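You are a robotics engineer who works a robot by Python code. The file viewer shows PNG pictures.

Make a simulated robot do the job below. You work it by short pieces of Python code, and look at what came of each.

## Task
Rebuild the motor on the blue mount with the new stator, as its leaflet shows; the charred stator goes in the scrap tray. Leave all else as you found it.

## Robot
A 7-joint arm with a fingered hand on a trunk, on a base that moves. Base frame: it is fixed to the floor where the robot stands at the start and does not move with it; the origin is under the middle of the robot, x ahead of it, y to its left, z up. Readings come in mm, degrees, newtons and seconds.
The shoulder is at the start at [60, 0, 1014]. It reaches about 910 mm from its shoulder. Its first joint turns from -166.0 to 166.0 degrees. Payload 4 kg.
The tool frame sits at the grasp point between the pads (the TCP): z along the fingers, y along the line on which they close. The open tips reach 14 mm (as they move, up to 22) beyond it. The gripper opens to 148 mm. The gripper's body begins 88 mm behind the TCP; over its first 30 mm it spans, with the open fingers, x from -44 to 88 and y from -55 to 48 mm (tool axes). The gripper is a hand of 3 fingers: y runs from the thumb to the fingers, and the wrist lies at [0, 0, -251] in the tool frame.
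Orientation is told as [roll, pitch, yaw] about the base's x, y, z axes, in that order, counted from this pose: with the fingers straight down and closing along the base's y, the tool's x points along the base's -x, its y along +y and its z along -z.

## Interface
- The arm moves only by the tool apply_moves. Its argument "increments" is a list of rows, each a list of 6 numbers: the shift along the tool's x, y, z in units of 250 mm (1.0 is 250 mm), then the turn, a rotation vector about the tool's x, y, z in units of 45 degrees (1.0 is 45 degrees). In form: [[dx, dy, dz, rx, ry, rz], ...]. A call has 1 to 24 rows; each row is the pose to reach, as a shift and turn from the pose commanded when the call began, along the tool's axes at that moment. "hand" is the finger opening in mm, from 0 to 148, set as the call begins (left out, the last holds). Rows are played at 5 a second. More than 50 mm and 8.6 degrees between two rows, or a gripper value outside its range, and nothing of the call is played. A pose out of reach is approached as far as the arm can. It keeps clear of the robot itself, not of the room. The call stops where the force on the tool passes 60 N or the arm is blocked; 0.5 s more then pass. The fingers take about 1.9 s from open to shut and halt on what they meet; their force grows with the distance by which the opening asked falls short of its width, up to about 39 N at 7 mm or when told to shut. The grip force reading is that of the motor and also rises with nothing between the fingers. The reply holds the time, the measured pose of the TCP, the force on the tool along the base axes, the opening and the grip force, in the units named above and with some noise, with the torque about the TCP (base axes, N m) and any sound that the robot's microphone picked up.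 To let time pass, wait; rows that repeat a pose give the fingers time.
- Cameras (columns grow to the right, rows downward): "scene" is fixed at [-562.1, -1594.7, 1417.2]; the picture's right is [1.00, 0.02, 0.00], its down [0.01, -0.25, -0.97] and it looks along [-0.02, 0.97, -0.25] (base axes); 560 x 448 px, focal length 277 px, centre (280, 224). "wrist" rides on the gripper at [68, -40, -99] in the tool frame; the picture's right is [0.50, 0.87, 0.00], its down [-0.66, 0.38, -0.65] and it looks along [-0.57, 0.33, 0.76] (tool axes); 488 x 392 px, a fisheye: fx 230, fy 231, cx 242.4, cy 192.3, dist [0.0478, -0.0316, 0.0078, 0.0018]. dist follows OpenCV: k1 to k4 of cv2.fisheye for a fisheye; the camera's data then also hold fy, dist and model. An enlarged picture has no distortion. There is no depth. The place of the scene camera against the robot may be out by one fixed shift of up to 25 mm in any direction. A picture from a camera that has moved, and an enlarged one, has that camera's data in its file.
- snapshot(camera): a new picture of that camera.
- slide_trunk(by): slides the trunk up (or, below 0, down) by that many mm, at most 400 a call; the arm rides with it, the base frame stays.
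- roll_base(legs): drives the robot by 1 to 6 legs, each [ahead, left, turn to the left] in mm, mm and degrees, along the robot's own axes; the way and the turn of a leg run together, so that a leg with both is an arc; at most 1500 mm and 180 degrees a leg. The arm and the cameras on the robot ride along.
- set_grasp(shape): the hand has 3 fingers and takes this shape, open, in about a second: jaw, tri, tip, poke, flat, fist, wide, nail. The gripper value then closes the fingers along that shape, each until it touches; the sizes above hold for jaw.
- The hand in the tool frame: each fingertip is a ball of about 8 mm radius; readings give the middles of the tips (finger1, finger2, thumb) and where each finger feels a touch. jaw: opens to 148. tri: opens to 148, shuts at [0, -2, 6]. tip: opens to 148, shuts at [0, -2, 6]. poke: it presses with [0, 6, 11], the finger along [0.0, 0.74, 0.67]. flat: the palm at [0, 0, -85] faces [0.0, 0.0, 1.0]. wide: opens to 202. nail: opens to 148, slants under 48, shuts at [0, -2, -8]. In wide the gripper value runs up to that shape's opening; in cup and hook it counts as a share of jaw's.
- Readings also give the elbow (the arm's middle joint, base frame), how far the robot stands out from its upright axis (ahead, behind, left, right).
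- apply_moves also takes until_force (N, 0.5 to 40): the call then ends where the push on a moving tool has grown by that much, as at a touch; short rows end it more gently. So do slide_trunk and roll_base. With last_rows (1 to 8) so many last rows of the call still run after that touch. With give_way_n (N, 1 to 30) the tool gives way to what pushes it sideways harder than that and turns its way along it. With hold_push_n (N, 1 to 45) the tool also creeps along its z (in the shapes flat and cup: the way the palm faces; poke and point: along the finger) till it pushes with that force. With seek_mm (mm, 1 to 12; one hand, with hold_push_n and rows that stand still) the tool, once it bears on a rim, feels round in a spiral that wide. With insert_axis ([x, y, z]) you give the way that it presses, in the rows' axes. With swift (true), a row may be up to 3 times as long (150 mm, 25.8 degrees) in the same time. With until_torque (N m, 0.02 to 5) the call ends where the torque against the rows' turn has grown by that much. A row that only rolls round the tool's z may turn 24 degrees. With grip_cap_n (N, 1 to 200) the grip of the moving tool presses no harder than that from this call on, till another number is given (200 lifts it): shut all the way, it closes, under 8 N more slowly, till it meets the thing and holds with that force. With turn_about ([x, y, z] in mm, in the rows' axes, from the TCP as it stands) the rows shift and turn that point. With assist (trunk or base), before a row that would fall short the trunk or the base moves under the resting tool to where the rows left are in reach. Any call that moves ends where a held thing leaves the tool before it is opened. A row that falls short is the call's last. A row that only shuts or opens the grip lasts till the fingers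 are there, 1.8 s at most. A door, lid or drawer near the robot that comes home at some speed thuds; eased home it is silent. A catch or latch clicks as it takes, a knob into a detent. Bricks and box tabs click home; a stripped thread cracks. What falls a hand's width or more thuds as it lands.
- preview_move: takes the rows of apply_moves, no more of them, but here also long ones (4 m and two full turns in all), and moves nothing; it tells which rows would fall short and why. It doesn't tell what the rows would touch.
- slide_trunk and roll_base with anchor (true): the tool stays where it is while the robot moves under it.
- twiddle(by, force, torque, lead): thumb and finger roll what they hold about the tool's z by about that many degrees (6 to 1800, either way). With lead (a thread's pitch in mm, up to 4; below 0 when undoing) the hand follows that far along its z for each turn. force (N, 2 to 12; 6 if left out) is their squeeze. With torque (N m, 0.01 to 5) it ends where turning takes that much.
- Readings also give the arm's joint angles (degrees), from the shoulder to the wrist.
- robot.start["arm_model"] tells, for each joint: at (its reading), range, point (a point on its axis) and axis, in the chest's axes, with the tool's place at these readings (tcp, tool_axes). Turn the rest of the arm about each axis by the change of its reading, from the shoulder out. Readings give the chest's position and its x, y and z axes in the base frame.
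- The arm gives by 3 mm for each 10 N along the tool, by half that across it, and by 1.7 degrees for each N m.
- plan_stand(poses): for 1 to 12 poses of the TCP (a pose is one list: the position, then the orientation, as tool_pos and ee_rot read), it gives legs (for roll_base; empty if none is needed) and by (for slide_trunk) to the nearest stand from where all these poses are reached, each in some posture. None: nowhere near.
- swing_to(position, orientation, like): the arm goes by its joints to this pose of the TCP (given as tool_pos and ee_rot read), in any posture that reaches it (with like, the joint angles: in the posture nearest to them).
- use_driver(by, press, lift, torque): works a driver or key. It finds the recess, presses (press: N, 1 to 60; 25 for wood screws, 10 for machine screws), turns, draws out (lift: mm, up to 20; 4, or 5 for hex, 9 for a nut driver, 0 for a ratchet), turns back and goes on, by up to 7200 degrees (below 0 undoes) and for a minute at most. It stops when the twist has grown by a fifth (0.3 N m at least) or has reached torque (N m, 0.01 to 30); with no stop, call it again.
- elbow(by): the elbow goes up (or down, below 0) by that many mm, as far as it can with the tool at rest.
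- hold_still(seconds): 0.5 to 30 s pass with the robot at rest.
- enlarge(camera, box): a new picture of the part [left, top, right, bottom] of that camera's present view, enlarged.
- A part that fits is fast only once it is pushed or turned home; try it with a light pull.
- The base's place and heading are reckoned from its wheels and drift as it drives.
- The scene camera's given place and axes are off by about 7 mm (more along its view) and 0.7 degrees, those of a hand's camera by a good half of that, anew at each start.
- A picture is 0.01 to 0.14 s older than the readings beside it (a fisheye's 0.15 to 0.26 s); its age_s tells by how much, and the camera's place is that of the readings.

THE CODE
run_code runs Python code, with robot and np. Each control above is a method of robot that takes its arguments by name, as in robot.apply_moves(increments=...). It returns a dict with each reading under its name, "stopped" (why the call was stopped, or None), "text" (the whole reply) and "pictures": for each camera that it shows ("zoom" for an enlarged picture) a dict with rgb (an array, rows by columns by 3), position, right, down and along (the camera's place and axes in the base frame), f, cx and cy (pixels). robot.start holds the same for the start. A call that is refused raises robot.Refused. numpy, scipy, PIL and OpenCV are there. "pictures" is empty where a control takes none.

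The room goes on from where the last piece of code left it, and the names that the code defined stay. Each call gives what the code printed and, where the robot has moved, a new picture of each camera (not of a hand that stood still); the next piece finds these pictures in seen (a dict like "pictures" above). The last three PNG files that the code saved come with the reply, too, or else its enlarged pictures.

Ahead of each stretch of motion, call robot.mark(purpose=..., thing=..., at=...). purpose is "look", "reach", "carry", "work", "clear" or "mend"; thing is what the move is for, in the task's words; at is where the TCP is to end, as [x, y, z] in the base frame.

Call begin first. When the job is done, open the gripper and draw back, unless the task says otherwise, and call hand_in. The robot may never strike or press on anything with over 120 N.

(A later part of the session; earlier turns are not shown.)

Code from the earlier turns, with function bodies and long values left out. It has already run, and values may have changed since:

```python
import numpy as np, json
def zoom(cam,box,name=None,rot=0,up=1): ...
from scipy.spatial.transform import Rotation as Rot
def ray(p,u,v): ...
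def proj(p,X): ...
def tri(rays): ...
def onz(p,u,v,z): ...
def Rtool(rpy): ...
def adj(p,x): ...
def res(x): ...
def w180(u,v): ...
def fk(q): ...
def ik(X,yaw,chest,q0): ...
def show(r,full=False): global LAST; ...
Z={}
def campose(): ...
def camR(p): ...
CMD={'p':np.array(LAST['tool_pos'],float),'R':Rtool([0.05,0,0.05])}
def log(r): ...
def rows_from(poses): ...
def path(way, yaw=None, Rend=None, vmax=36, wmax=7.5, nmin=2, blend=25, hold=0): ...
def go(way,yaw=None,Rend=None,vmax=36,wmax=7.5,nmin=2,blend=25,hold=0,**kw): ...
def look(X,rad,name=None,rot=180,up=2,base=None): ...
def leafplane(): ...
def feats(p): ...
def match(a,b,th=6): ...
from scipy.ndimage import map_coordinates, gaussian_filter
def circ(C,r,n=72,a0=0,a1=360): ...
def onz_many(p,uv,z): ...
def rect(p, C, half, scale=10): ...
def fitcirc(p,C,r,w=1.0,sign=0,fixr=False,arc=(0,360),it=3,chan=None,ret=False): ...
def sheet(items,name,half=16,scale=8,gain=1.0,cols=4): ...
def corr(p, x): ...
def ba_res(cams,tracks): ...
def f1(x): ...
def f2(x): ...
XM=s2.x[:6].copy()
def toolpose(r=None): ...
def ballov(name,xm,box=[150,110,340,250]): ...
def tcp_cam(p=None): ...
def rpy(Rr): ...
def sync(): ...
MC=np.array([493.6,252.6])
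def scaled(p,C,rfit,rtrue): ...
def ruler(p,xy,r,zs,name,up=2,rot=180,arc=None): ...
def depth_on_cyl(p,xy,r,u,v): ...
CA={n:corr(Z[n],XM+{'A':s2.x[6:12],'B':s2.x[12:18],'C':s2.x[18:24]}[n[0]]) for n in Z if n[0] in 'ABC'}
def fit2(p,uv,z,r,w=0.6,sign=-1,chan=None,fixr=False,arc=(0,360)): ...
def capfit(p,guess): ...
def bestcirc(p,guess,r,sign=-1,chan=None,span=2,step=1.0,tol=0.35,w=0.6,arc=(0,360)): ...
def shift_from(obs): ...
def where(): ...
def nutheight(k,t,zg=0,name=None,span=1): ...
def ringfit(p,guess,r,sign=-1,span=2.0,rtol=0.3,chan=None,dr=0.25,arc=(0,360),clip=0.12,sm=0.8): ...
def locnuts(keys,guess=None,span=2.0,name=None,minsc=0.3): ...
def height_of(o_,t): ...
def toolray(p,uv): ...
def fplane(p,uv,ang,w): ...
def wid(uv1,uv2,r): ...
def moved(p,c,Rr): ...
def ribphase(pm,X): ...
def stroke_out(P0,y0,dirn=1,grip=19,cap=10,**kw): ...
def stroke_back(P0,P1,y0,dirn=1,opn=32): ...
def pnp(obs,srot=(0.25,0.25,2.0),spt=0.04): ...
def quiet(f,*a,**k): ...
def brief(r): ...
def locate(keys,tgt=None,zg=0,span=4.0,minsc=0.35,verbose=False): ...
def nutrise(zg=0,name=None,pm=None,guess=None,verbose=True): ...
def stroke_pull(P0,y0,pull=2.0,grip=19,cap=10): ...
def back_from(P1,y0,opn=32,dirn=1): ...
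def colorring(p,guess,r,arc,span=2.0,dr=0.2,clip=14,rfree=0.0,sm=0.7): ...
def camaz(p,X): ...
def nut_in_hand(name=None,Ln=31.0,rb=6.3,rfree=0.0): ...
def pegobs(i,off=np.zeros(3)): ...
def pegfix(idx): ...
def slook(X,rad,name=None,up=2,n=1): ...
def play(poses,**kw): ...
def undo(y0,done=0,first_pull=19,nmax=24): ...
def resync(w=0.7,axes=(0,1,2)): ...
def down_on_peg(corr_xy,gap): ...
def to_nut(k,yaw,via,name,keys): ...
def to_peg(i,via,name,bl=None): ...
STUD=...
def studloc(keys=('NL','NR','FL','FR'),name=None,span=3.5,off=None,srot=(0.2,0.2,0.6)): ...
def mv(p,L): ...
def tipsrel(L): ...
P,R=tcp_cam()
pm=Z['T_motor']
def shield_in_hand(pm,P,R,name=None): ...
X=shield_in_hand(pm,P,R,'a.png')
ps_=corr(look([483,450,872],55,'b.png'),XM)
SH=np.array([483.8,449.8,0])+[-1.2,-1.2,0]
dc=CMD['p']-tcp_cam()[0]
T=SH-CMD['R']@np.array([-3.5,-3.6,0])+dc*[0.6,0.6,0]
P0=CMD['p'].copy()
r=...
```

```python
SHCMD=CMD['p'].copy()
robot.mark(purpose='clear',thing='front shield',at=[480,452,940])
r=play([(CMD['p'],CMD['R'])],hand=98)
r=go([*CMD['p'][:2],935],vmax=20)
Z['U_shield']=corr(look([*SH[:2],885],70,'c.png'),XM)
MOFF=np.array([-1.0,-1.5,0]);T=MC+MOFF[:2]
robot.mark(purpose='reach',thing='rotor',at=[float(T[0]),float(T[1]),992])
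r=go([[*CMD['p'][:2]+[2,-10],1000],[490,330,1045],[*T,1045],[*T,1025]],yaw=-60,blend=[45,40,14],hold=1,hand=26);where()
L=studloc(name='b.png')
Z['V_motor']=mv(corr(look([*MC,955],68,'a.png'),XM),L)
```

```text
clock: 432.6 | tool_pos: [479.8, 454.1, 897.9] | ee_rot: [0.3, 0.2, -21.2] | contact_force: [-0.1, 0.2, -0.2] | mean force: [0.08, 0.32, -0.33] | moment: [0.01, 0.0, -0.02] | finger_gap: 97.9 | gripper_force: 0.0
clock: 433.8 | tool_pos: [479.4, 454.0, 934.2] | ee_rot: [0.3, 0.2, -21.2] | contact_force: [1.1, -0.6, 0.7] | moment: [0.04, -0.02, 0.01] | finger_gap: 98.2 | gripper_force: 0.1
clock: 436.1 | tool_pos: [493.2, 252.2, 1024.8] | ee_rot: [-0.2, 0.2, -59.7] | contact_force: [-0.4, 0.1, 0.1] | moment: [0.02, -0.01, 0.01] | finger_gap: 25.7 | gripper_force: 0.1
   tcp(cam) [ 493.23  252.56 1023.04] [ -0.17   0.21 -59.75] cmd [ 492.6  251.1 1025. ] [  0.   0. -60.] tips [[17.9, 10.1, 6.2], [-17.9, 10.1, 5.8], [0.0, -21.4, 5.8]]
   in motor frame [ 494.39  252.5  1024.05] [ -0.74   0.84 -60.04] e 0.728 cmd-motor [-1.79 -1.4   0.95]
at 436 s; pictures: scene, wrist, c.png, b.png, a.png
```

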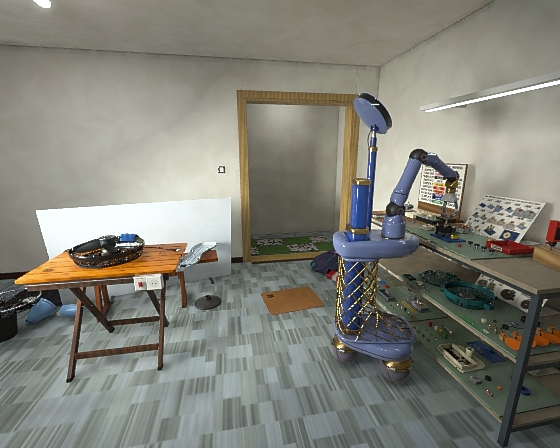

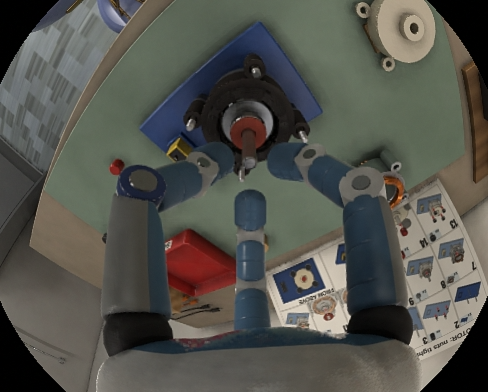

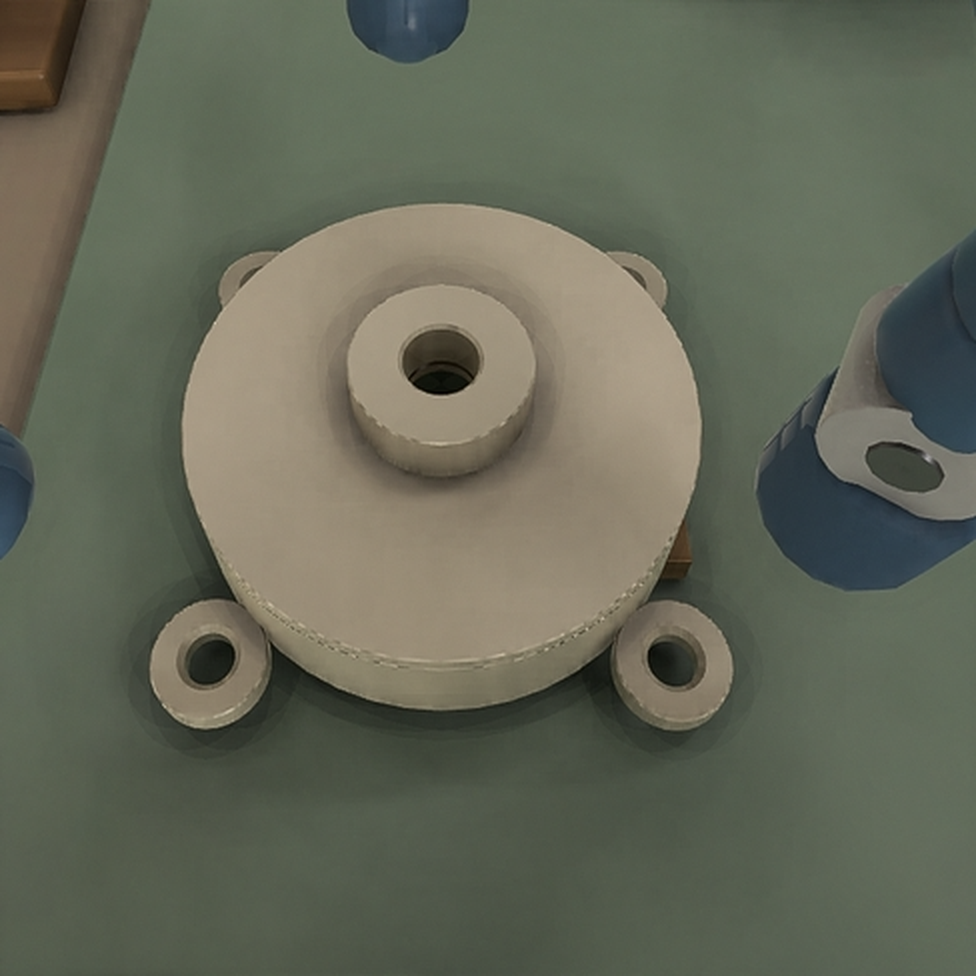

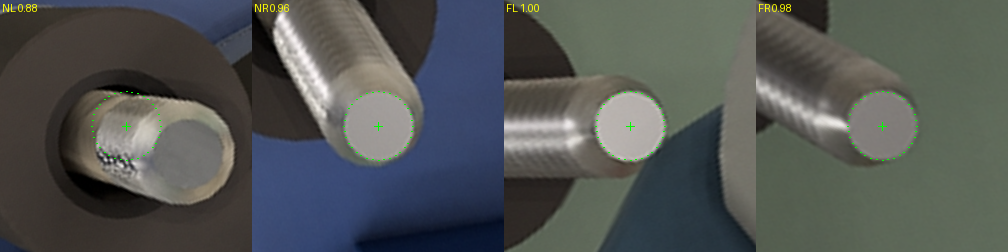

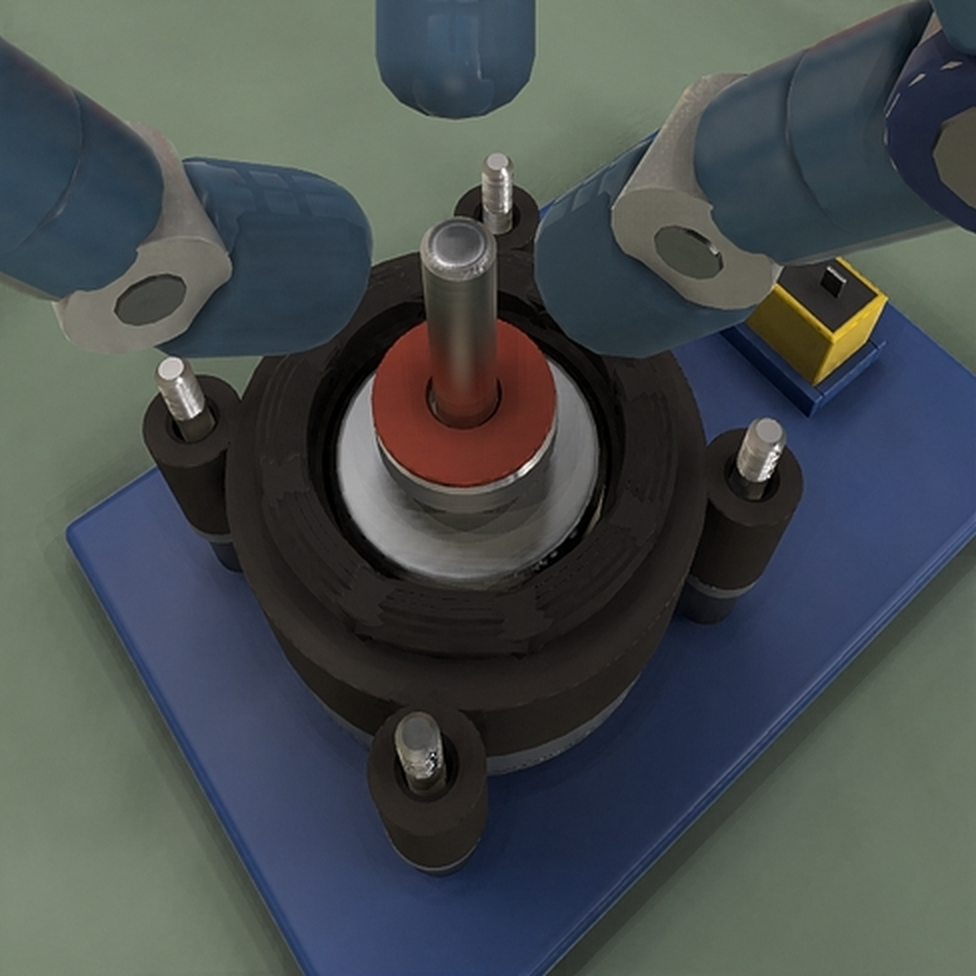

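```python
def studloc(keys=('NL','NR','FL','FR'),name=None,span=3.0,off=None,srot=(0.2,0.2,0.6)):
    obs=[];items=[];off=MOFF if off is None else off;P,R=tcp_cam()
    for k in keys:
        g=STUD[k]+off;pm=corr(look(g,12),XM);b=colorring(pm,g,1.9,(0,354),span=span,dr=0.18,clip=25)
        items.append((k+' %.2f'%b[2],pm,b[0],1.9));obs.append((pm,b[0],STUD[k]))
    if name: sheet(items,name,half=7,scale=18)
    c,Rr,e=pnp(obs,srot=srot,spt=0.08)
    if e>0.12 and len(obs)>=3:
        alt=[pnp(obs[:i]+obs[i+1:],srot=srot,spt=0.08) for i in range(len(obs))]
        i=int(np.argmin([a[2]+0.05*np.linalg.norm(Rot.from_matrix(a[1]).as_rotvec(degrees=True)) for a in alt]));c,Rr,e=alt[i];print('   dropped',keys[i])
    p0=obs[0][0]
    out=dict(P=c+Rr@(P-p0['position']),R=Rr@R,c=c,Rr=Rr,e=e,o=p0['position'])
    print('   in motor frame',out['P'],rpy(out['R']),'e',e,'cmd-motor',CMD['p']-out['P'])
    return out
L=studloc()
pm=Z['V_motor']=mv(corr(look([*MC,955],55),XM),L);psf=mv(corr(look([*MC,990],20),XM),L)
sh=colorring(psf,[*MC,1000.0],4.0,(0,354),span=2,rfree=0.1);print('shaft',sh)
items=[('shaft',psf,sh[0],[4,5])]
for z,r_ in [(957.5,14.3),(939,22.5),(948,26)]:
    b=colorring(pm,[*MC,z],r_,(60,240),span=2.5,rfree=0.5);print(z,b);items.append((str(z),pm,b[0],b[1]))
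sheet(items,'a.png',half=30,scale=8,cols=2,gain=1.6)
Ms=moved(Z['M_ring'],Z['M_ring']['position']-np.array([0.21,-1.58,0.49]),np.eye(3))
X,e=tri([ray(Ms,*w180(296,430)),ray(Z['R_ring'],*w180(312,370)),ray(CA['A_pegs'],*w180(202,118))]);print('ring',X,e)
for p_ in (Ms,Z['R_ring'],Z['P_ring']): print(colorring(p_,X,17.5,(0,354),span=2.5,rfree=1),colorring(p_,X,7,(0,354),span=2.5,rfree=0.5))
print('ring base',depth_on_cyl(Z['R_ring'],X[:2],17.5,*w180(290,687)))
sp=slook([*MC,965],70,'b.png')
```

```text
dropped NL
   in motor frame [ 491.21  253.82 1026.69] [ -0.13   0.15 -59.76] e 0.014 cmd-motor [ 1.39 -2.72 -1.69]
shaft (array([ 493.88,  252.15, 1000.  ]), np.float64(3.874), np.float64(0.95))
957.5 (array([493.52, 252.69, 957.5 ]), np.float64(14.727), np.float64(1.0))
939 (array([493.22, 252.13, 939.  ]), np.float64(22.214), np.float64(0.99))
948 (array([493.49, 251.31, 948.  ]), np.float64(25.404), np.float64(0.75))
ring [724.45 146.7  885.36] [0.03, 0.46, 0.43]
(array([724.41, 146.76, 885.36]), np.float64(20.131), np.float64(0.94)) (array([724.05, 147.01, 885.36]), np.float64(7.622), np.float64(1.0))
(array([723.38, 146.91, 885.36]), np.float64(20.065), np.float64(0.92)) (array([722.96, 147.05, 885.36]), np.float64(7.548), np.float64(1.0))
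(array([723.88, 145.8 , 885.36]), np.float64(20.107), np.float64(0.86)) (array([723.43, 146.05, 885.36]), np.float64(7.505), np.float64(0.99))
ring base [707.25 143.49 860.71]
at 436 s; pictures: a.png, b.png
```

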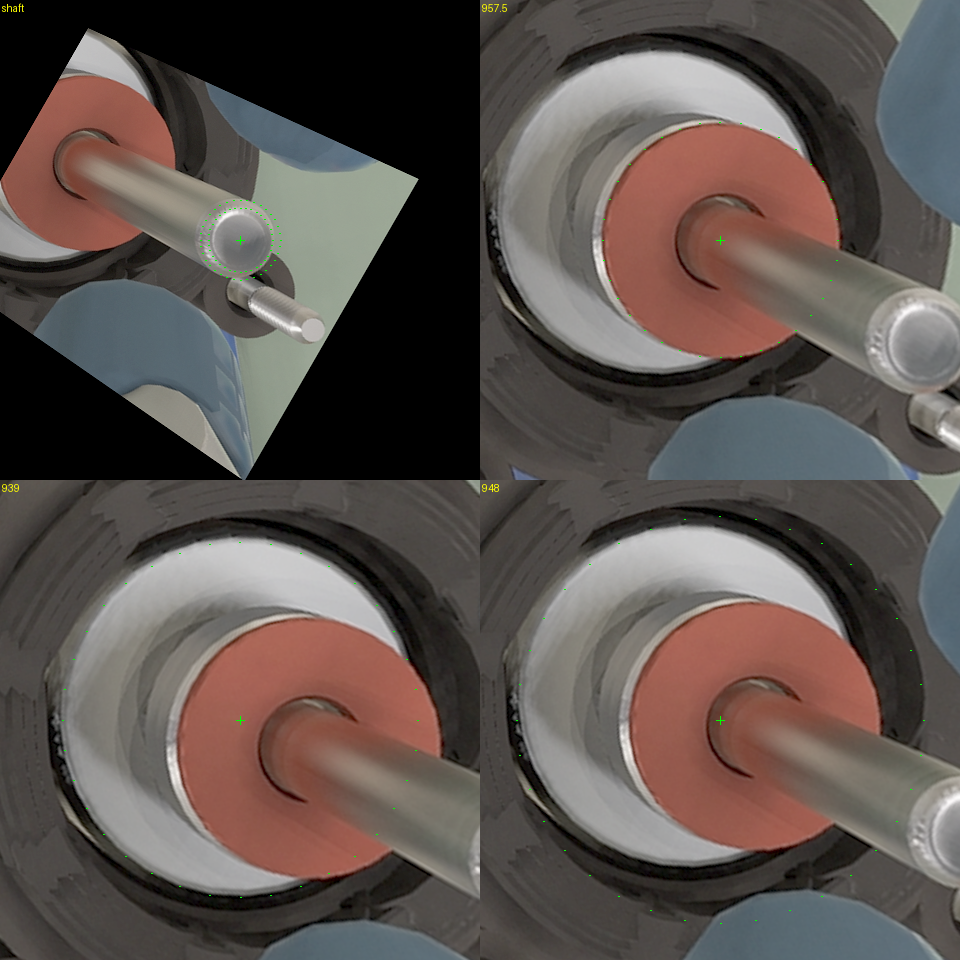

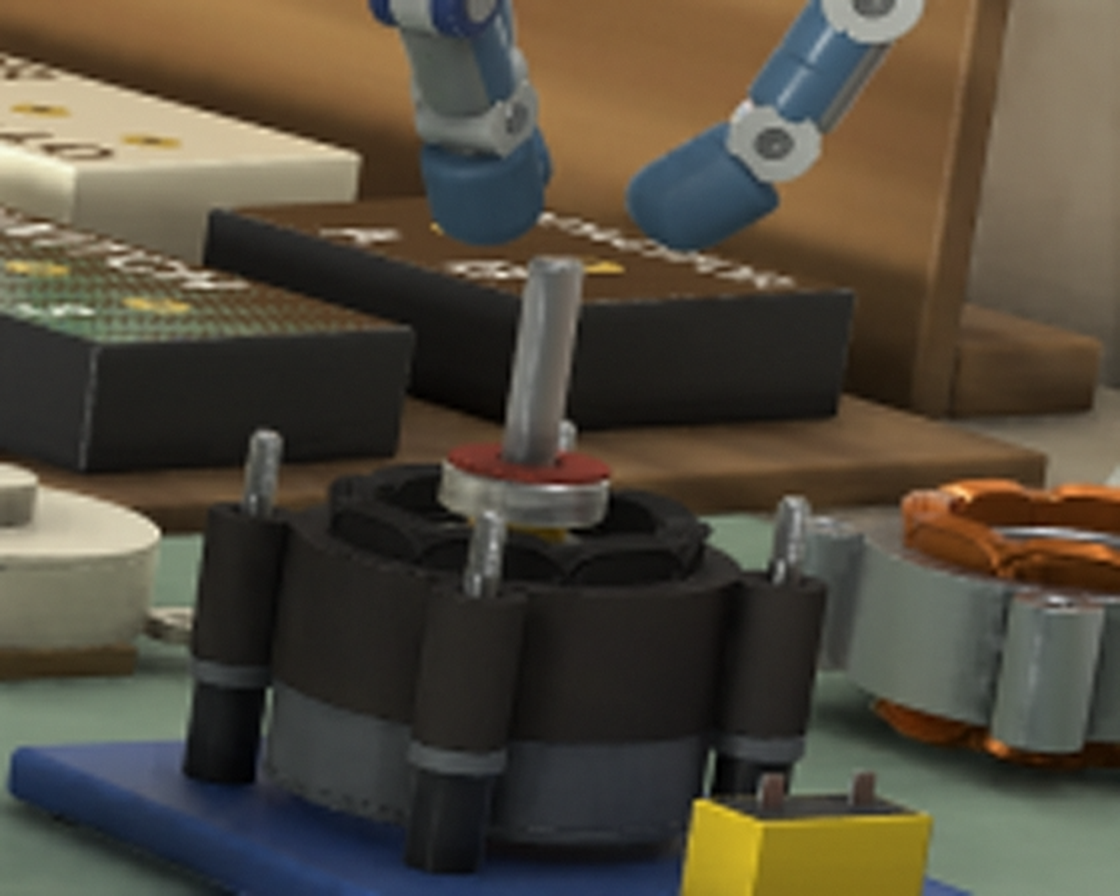

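```python
RING=np.array([724.0,146.6,885.5])
tg=np.array([493.7,252.4,992.0])
r=go(CMD['p']+(tg-L['P'])*[0.85,0.85,1],vmax=13,hand=18,hold=1);where()
L=studloc(keys=('NL','NR','FL'),name='b.png')
psf=mv(corr(look([*MC,990],22,'a.png'),XM),L);sh=colorring(psf,[*MC,1000.0],4.0,(0,354),span=2,rfree=0.1);print('shaft',sh,'offset',sh[0]-L['P'])
```

```text
clock: 437.8 | tool_pos: [495.6, 250.4, 988.9] | ee_rot: [-0.2, 0.2, -59.7] | contact_force: [-0.7, 0.0, -0.3] | moment: [0.03, -0.04, -0.01] | finger_gap: 18.6 | gripper_force: 0.0
   tcp(cam) [495.02 251.47 989.9 ] [ -0.07   0.13 -59.64] cmd [494.72 249.89 990.31] [  0.   0. -60.] tips [[15.5, 8.7, 6.1], [-15.1, 8.9, 6.0], [0.0, -16.9, 5.3]]
   dropped NR
   in motor frame [495.98 251.95 993.34] [ -0.07   0.13 -59.88] e 0.002 cmd-motor [-1.26 -2.06 -3.03]
shaft (array([ 492.79,  253.71, 1000.  ]), np.float64(4.12), np.float64(0.7)) offset [-3.19  1.76  6.66]
at 438 s; pictures: scene, wrist, b.png, a.png
```

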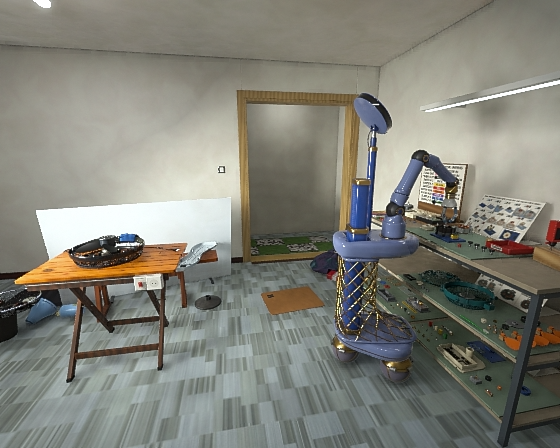

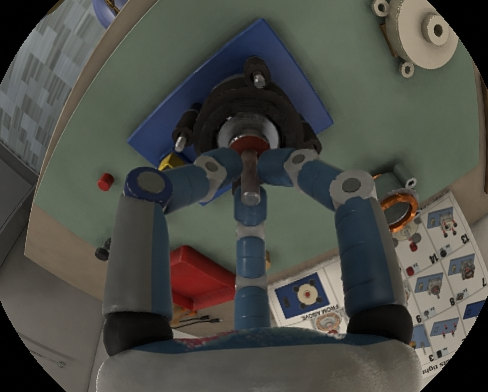

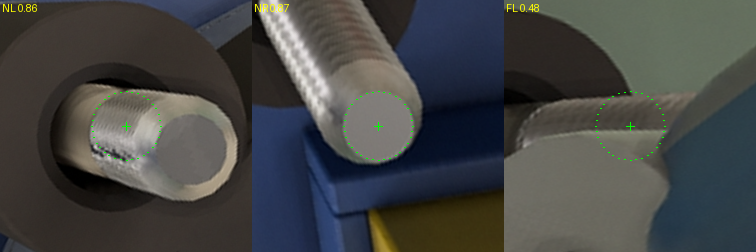

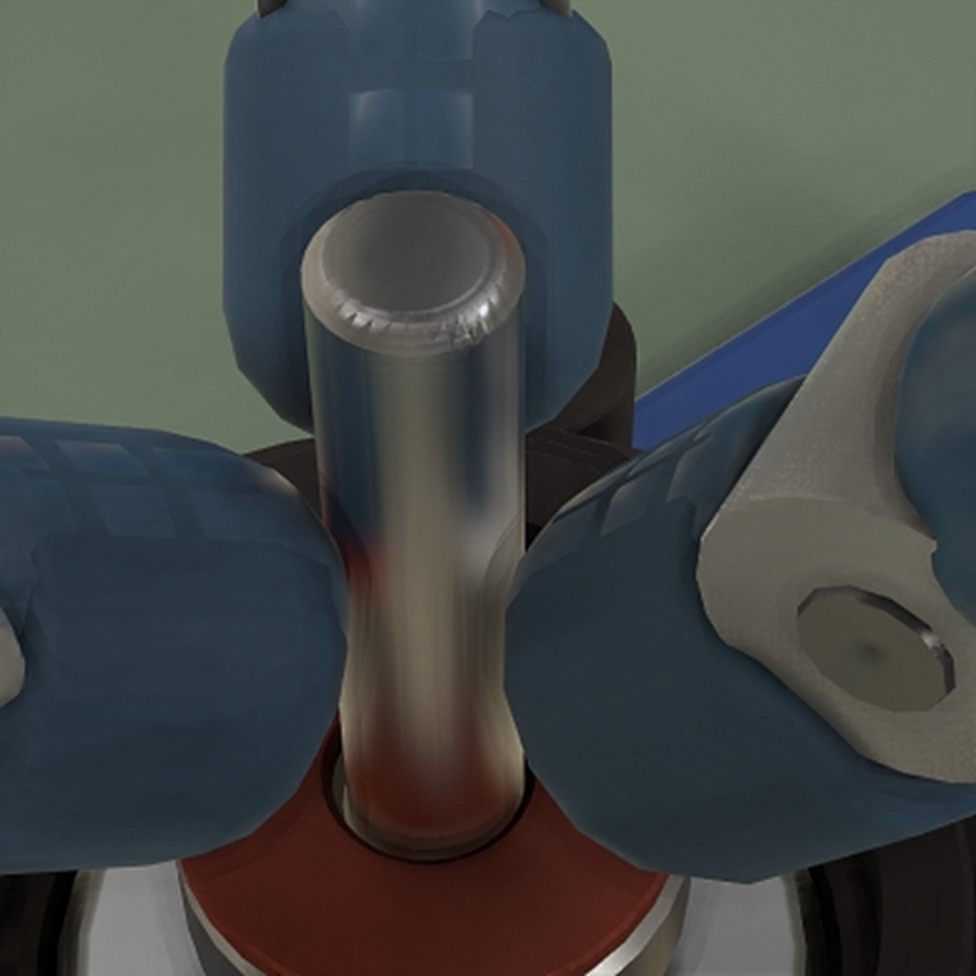

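```python
def studfit(p,g,span=3.5):
    im=gaussian_filter(p['rgb'].astype(float),(0.6,0.6,0));gy=im.mean(2)
    a=np.radians(np.arange(0,360,15));U=np.stack([np.cos(a),np.sin(a),0*a],1)
    gg=np.arange(-span,span+1e-6,0.15);G=np.array([[g[0]+i,g[1]+j,g[2]] for i in gg for j in gg])[:,None,:]
    def S(X):
        uv=proj(p,X)-0.5;return np.stack([map_coordinates(im[...,c],[uv[...,1],uv[...,0]],order=1,mode='nearest') for c in range(3)],-1)
    inner=np.concatenate([S(G+r*U) for r in (0.5,1.1,1.6)],1)
    edge=np.tanh(np.linalg.norm(S(G+2.12*U)-S(G+1.68*U),axis=-1)/20).mean(1)
    sc=edge-np.minimum(inner.mean(2).std(1)/20,1)-0.5*(inner.mean((1,2))<70)
    b=colorring(p,G[sc.argmax(),0],1.9,(0,354),span=0.15,dr=0.18,clip=25)
    return b[0],1.9,round(sc.max(),2)
def studloc(keys=('NL','NR','FL','FR'),name=None,span=3.8,off=None,srot=(0.2,0.2,0.6),extra=[]):
    obs=[];items=[];off=MOFF if off is None else off;P,R=tcp_cam()
    for k in keys:
        g=STUD[k]+off;pm=corr(look(g,12),XM);b=studfit(pm,g,span)
        items.append((k+' %.2f'%b[2],pm,b[0],1.9))
        if b[2]>0.4: obs.append((pm,b[0],STUD[k]))
    if name: sheet(items,name,half=7,scale=18)
    obs+=extra
    c,Rr,e=pnp(obs,srot=srot,spt=0.08);p0=obs[0][0]
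    out=dict(P=c+Rr@(P-p0['position']),R=Rr@R,c=c,Rr=Rr,e=e,o=p0['position'],n=len(obs))
    print('   in motor frame',out['P'],rpy(out['R']),'n',len(obs),'e',e,'cmd-motor',CMD['p']-out['P'],[i[0] for i in items])
    return out
L=studloc(keys=('NL','NR'),name='b.png')
psf=mv(corr(look([*MC,990],22),XM),L);C0=onz(psf,*w180(412,253),1000.0);sh=colorring(psf,C0,3.9,(0,354),span=0.6,rfree=0.1);print('shaft',C0,sh,'offset',sh[0]-L['P'])
```

```text
in motor frame [493.1  253.1  990.17] [ -0.06   0.14 -59.93] n 2 e 0.003 cmd-motor [ 1.61 -3.21  0.14] ['NL 0.76', 'NR 0.85']
shaft [ 494.27  251.74 1000.  ] (array([ 494.27,  251.74, 1000.  ]), np.float64(3.988), np.float64(0.94)) offset [ 1.16 -1.36  9.83]
at 438 s; pictures: b.png
```

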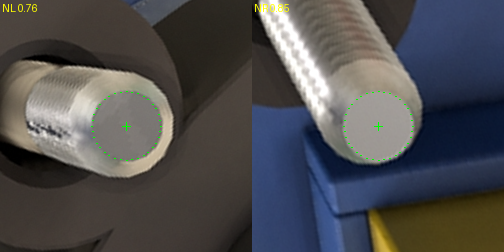

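```python
tg=CMD['p']+[0.7,-0.8,0]
r=play([(tg,CMD['R'])]*4,hand=3,grip_cap_n=9);where()
look([*MC,985],32,'a.png');
```

```text
clock: 439.1 | tool_pos: [494.6, 251.0, 996.9] | ee_rot: [0.0, 0.1, -59.7] | contact_force: [-0.2, -0.9, 17.0] | mean force: [-0.04, -0.69, 8.17] | moment: [0.05, 0.05, 0.03] | finger_gap: 10.3 | gripper_force: 8.4 | touch: [[5.7, 3.4, 4.0], [-1.4, 1.2, 1.8], [0.3, -3.5, 2.9]]
   tcp(cam) [499.46 246.41 992.  ] [ -0.02  -0.01 -59.88] cmd [495.42 249.09 990.31] [  0.   0. -60.] tips [[8.6, 6.1, 3.6], [-3.7, 2.6, 1.7], [-0.4, -8.2, 3.2]]
at 440 s; pictures: scene, wrist, a.png
```

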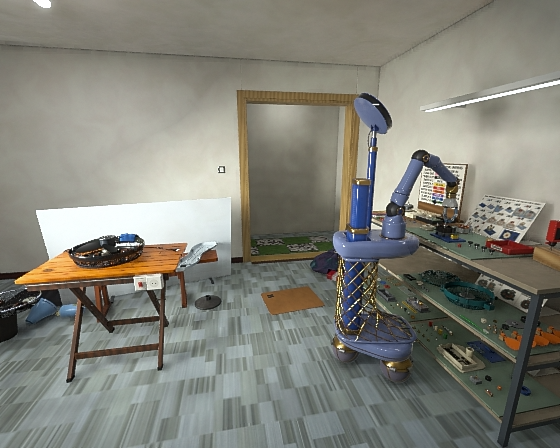

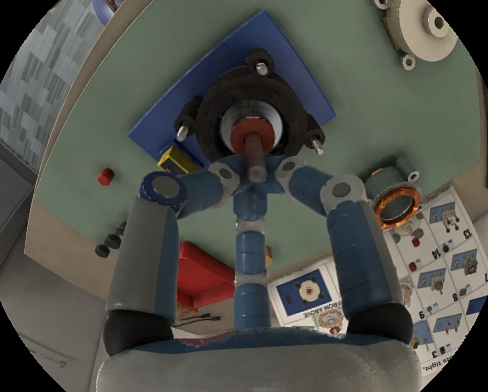

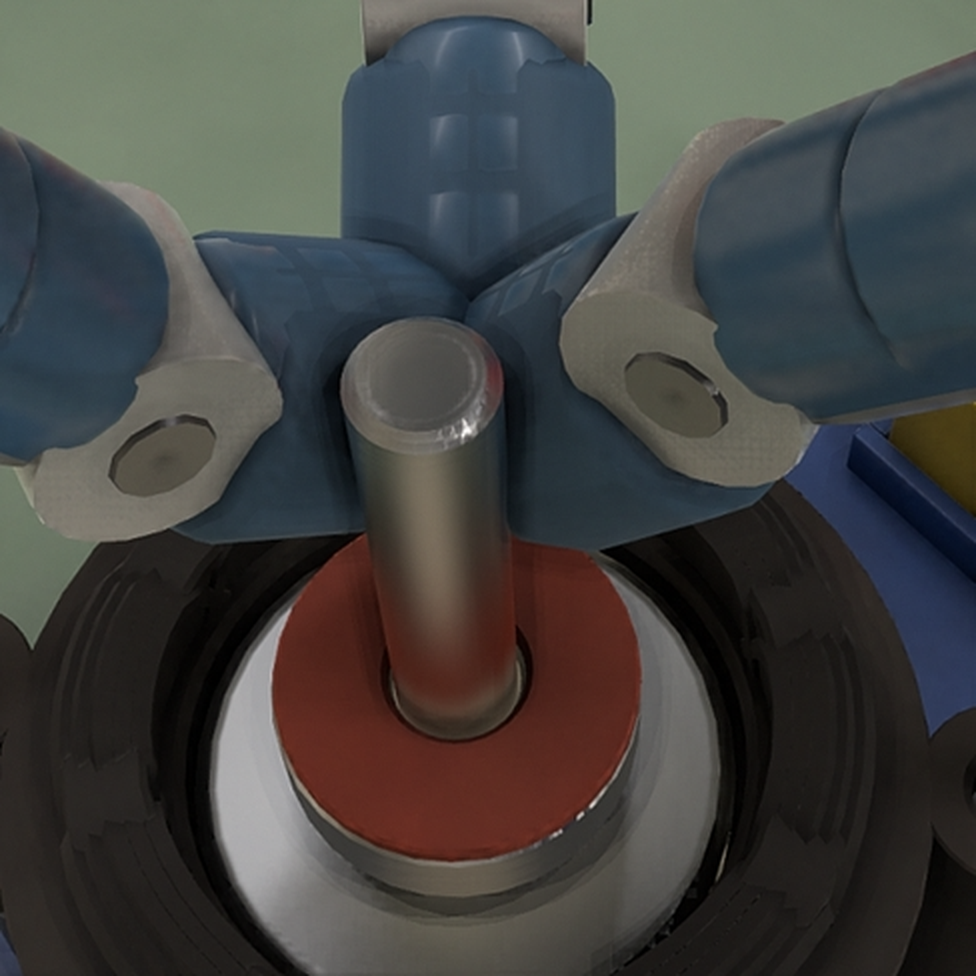

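```python
robot.mark(purpose='mend',thing='rotor',at=[494.7,249.9,990])
tg=CMD['p']+[-0.8,0.8,0]
r=play([(tg,CMD['R'])]*5,hand=22);where()
L=studloc(keys=('NL','NR'),name='b.png')
look([*MC,975],45,'a.png');
```

```text
clock: 440.9 | tool_pos: [493.5, 252.5, 989.7] | ee_rot: [0.0, 0.1, -59.8] | contact_force: [-0.2, 0.4, 0.9] | mean force: [1.09, -1.41, 0.93] | moment: [0.0, -0.03, 0.04] | finger_gap: 23.2 | gripper_force: 0.0
   tcp(cam) [495.16 250.88 990.7 ] [  0.12   0.07 -59.77] cmd [494.62 249.89 990.31] [  0.   0. -60.] tips [[15.9, 8.4, 5.7], [-16.0, 9.9, 6.2], [0.3, -19.6, 5.9]]
   in motor frame [492.81 253.5  990.2 ] [  0.12   0.08 -59.99] n 2 e 0.002 cmd-motor [ 1.8  -3.61  0.11] ['NL 0.83', 'NR 0.84']
at 441 s; pictures: scene, wrist, b.png, a.png
```

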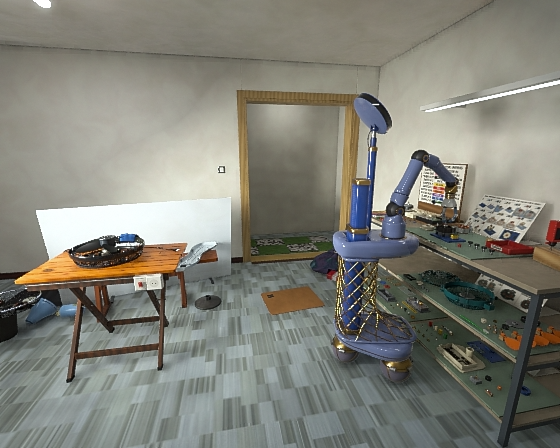

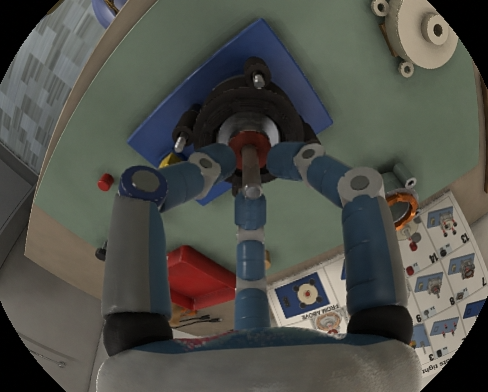

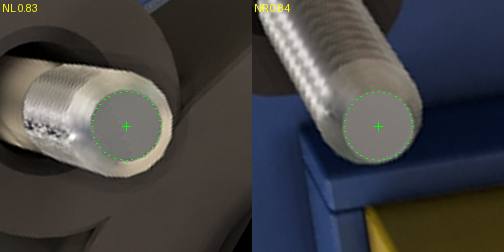

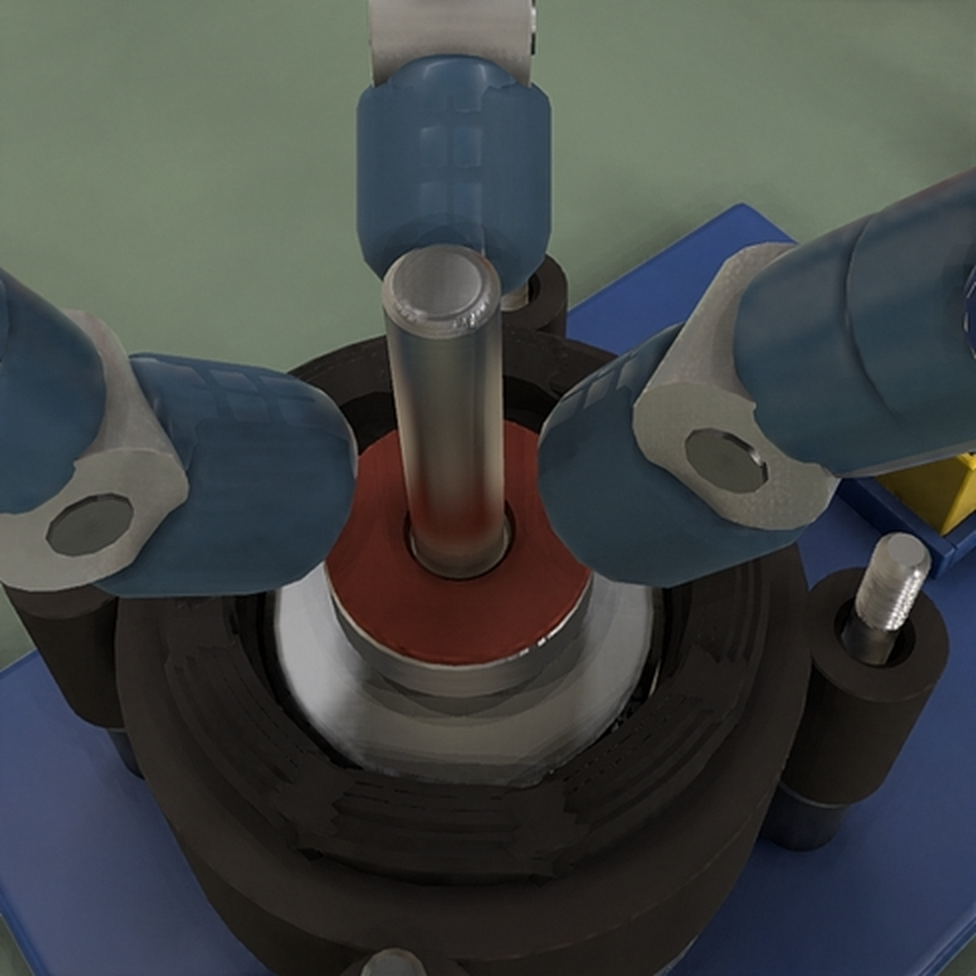

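```python
r=play([(CMD['p'],CMD['R'])]*4,hand=7.5,grip_cap_n=7);where()
look([*MC,985],32,'a.png');
```

```text
clock: 442.6 | tool_pos: [494.4, 251.6, 994.3] | ee_rot: [0.1, 0.1, -59.8] | contact_force: [0.9, -0.2, 14.7] | mean force: [-0.1, 0.09, 4.64] | moment: [0.04, 0.07, -0.01] | finger_gap: 11.8 | gripper_force: 7.2 | touch: [[5.9, 3.0, 3.9], [-1.7, 0.7, 2.6], [0.4, -5.0, 4.4]]
   tcp(cam) [494.73 250.8  996.64] [  0.13   0.05 -59.74] cmd [494.62 249.89 990.31] [  0.   0. -60.] tips [[7.5, 6.0, 3.1], [-5.4, 3.2, 2.1], [-0.2, -10.2, 4.4]]
at 443 s; pictures: scene, wrist, a.png
```

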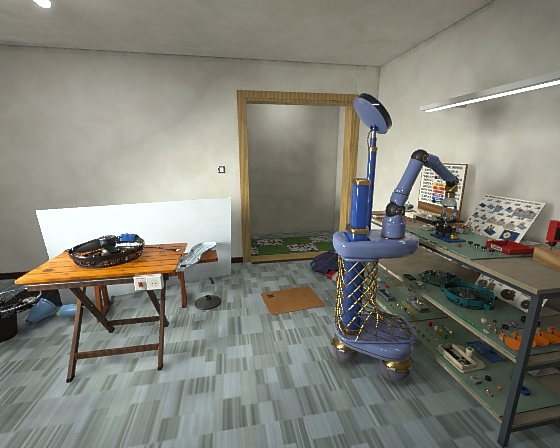

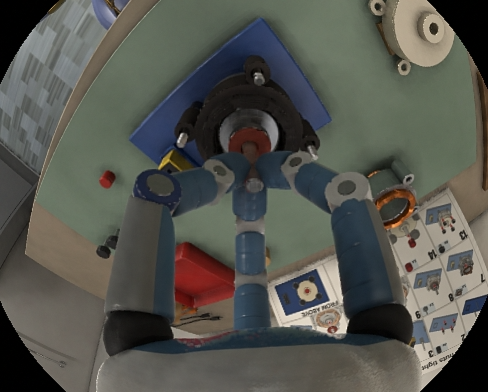

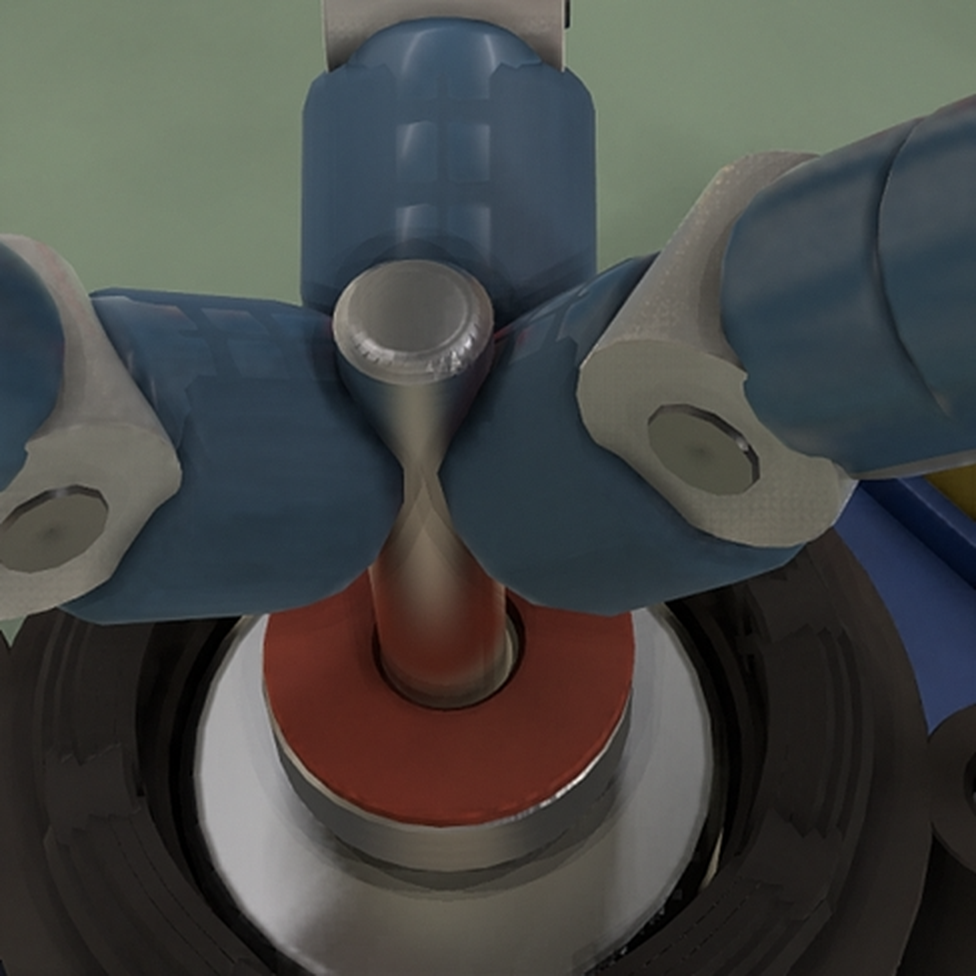

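```python
r=show(robot.hold_still(seconds=0.5));log(r);where()
L=studloc(keys=('NL','NR'))
look([*MC,985],32,'a.png');sp=slook([*MC,985],45,'b.png')
```

```text
clock: 443.9 | tool_pos: [494.3, 251.5, 994.6] | ee_rot: [0.1, 0.1, -59.8] | contact_force: [0.7, -0.6, 14.2] | mean force: [0.32, -0.77, 16.25] | moment: [0.01, 0.05, -0.02] | finger_gap: 11.6 | gripper_force: 6.6 | touch: [[6.4, 3.0, 4.1], [-0.2, 0.9, 1.9], [0.5, -4.2, 4.6]]
   tcp(cam) [494.72 250.81 996.73] [  0.14   0.06 -59.74] cmd [494.62 249.89 990.31] [  0.   0. -60.] tips [[7.5, 6.0, 3.1], [-5.3, 2.4, 2.0], [-0.2, -10.2, 4.4]]
   in motor frame [493.03 252.77 995.96] [  0.14   0.06 -60.05] n 2 e 0.003 cmd-motor [ 1.59 -2.88 -5.64] ['NL 0.57', 'NR 0.86']
at 444 s; pictures: scene, wrist, a.png, b.png
```

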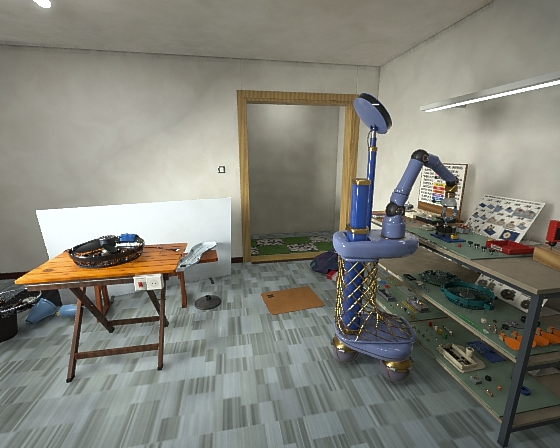

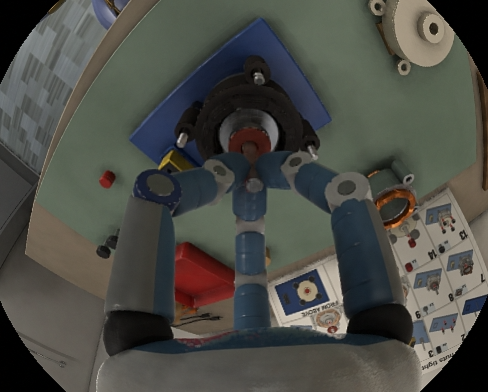

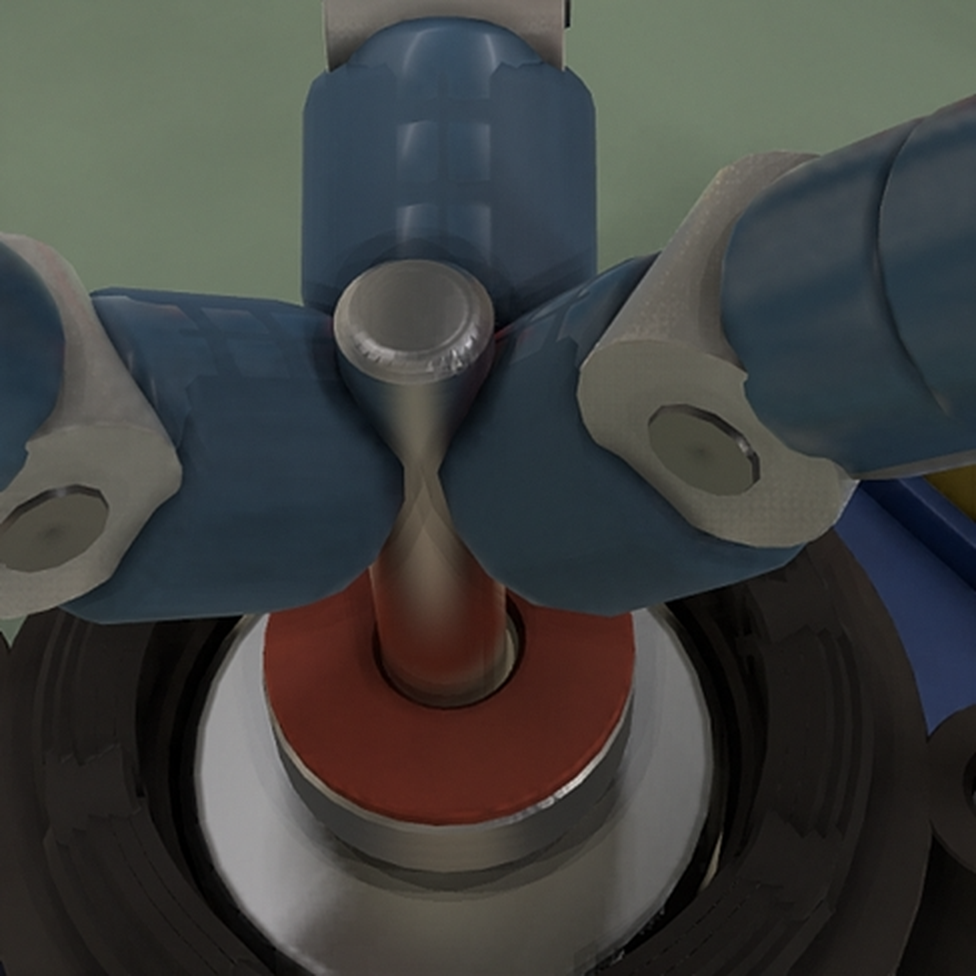

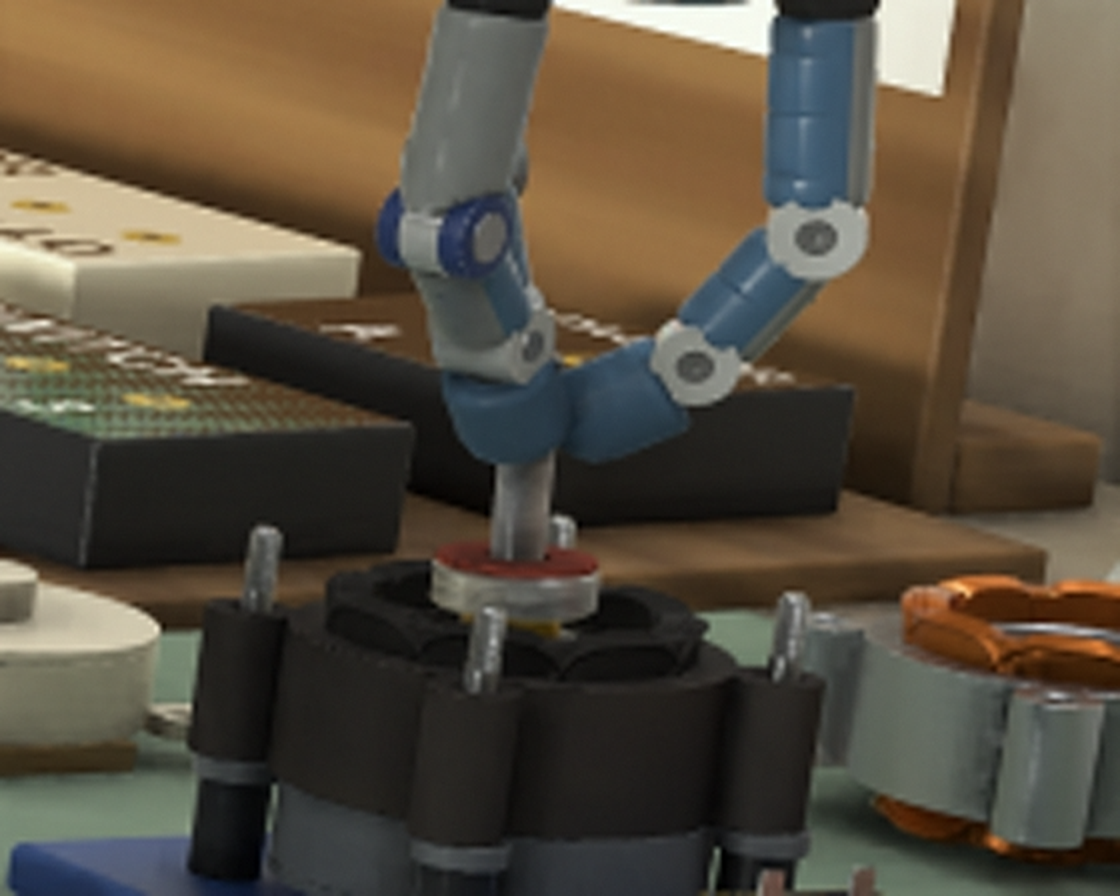

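```python
robot.mark(purpose='carry',thing='rotor',at=[724,146,975])
P0=CMD['p'].copy()
r=play([(P0+[0,0,z],CMD['R']) for z in (3,6,9,12,14,14,14)]);where()
L=studloc(keys=('NL','NR'))
pm=mv(corr(look([*MC,975],45,'a.png'),XM),L);sp=slook([*MC,985],45,'b.png')
```

```text
clock: 445.8 | tool_pos: [492.8, 250.8, 1010.9] | ee_rot: [0.1, 0.0, -59.8] | contact_force: [-0.6, 0.5, 20.0] | mean force: [0.12, 0.4, 20.35] | moment: [-0.02, 0.01, -0.01] | finger_gap: 11.0 | gripper_force: 4.9
   tcp(cam) [ 493.2   251.35 1010.34] [  0.2   -0.   -59.68] cmd [ 494.62  249.89 1004.31] [  0.   0. -60.] tips [[6.7, 3.8, 2.4], [-7.3, 4.6, 3.2], [0.5, -9.2, 3.9]]
   in motor frame [ 492.9   252.8  1012.08] [  0.2    0.   -60.01] n 2 e 0.003 cmd-motor [ 1.72 -2.91 -7.77] ['NL 0.65', 'NR 0.89']
at 446 s; pictures: scene, wrist, a.png, b.png
```

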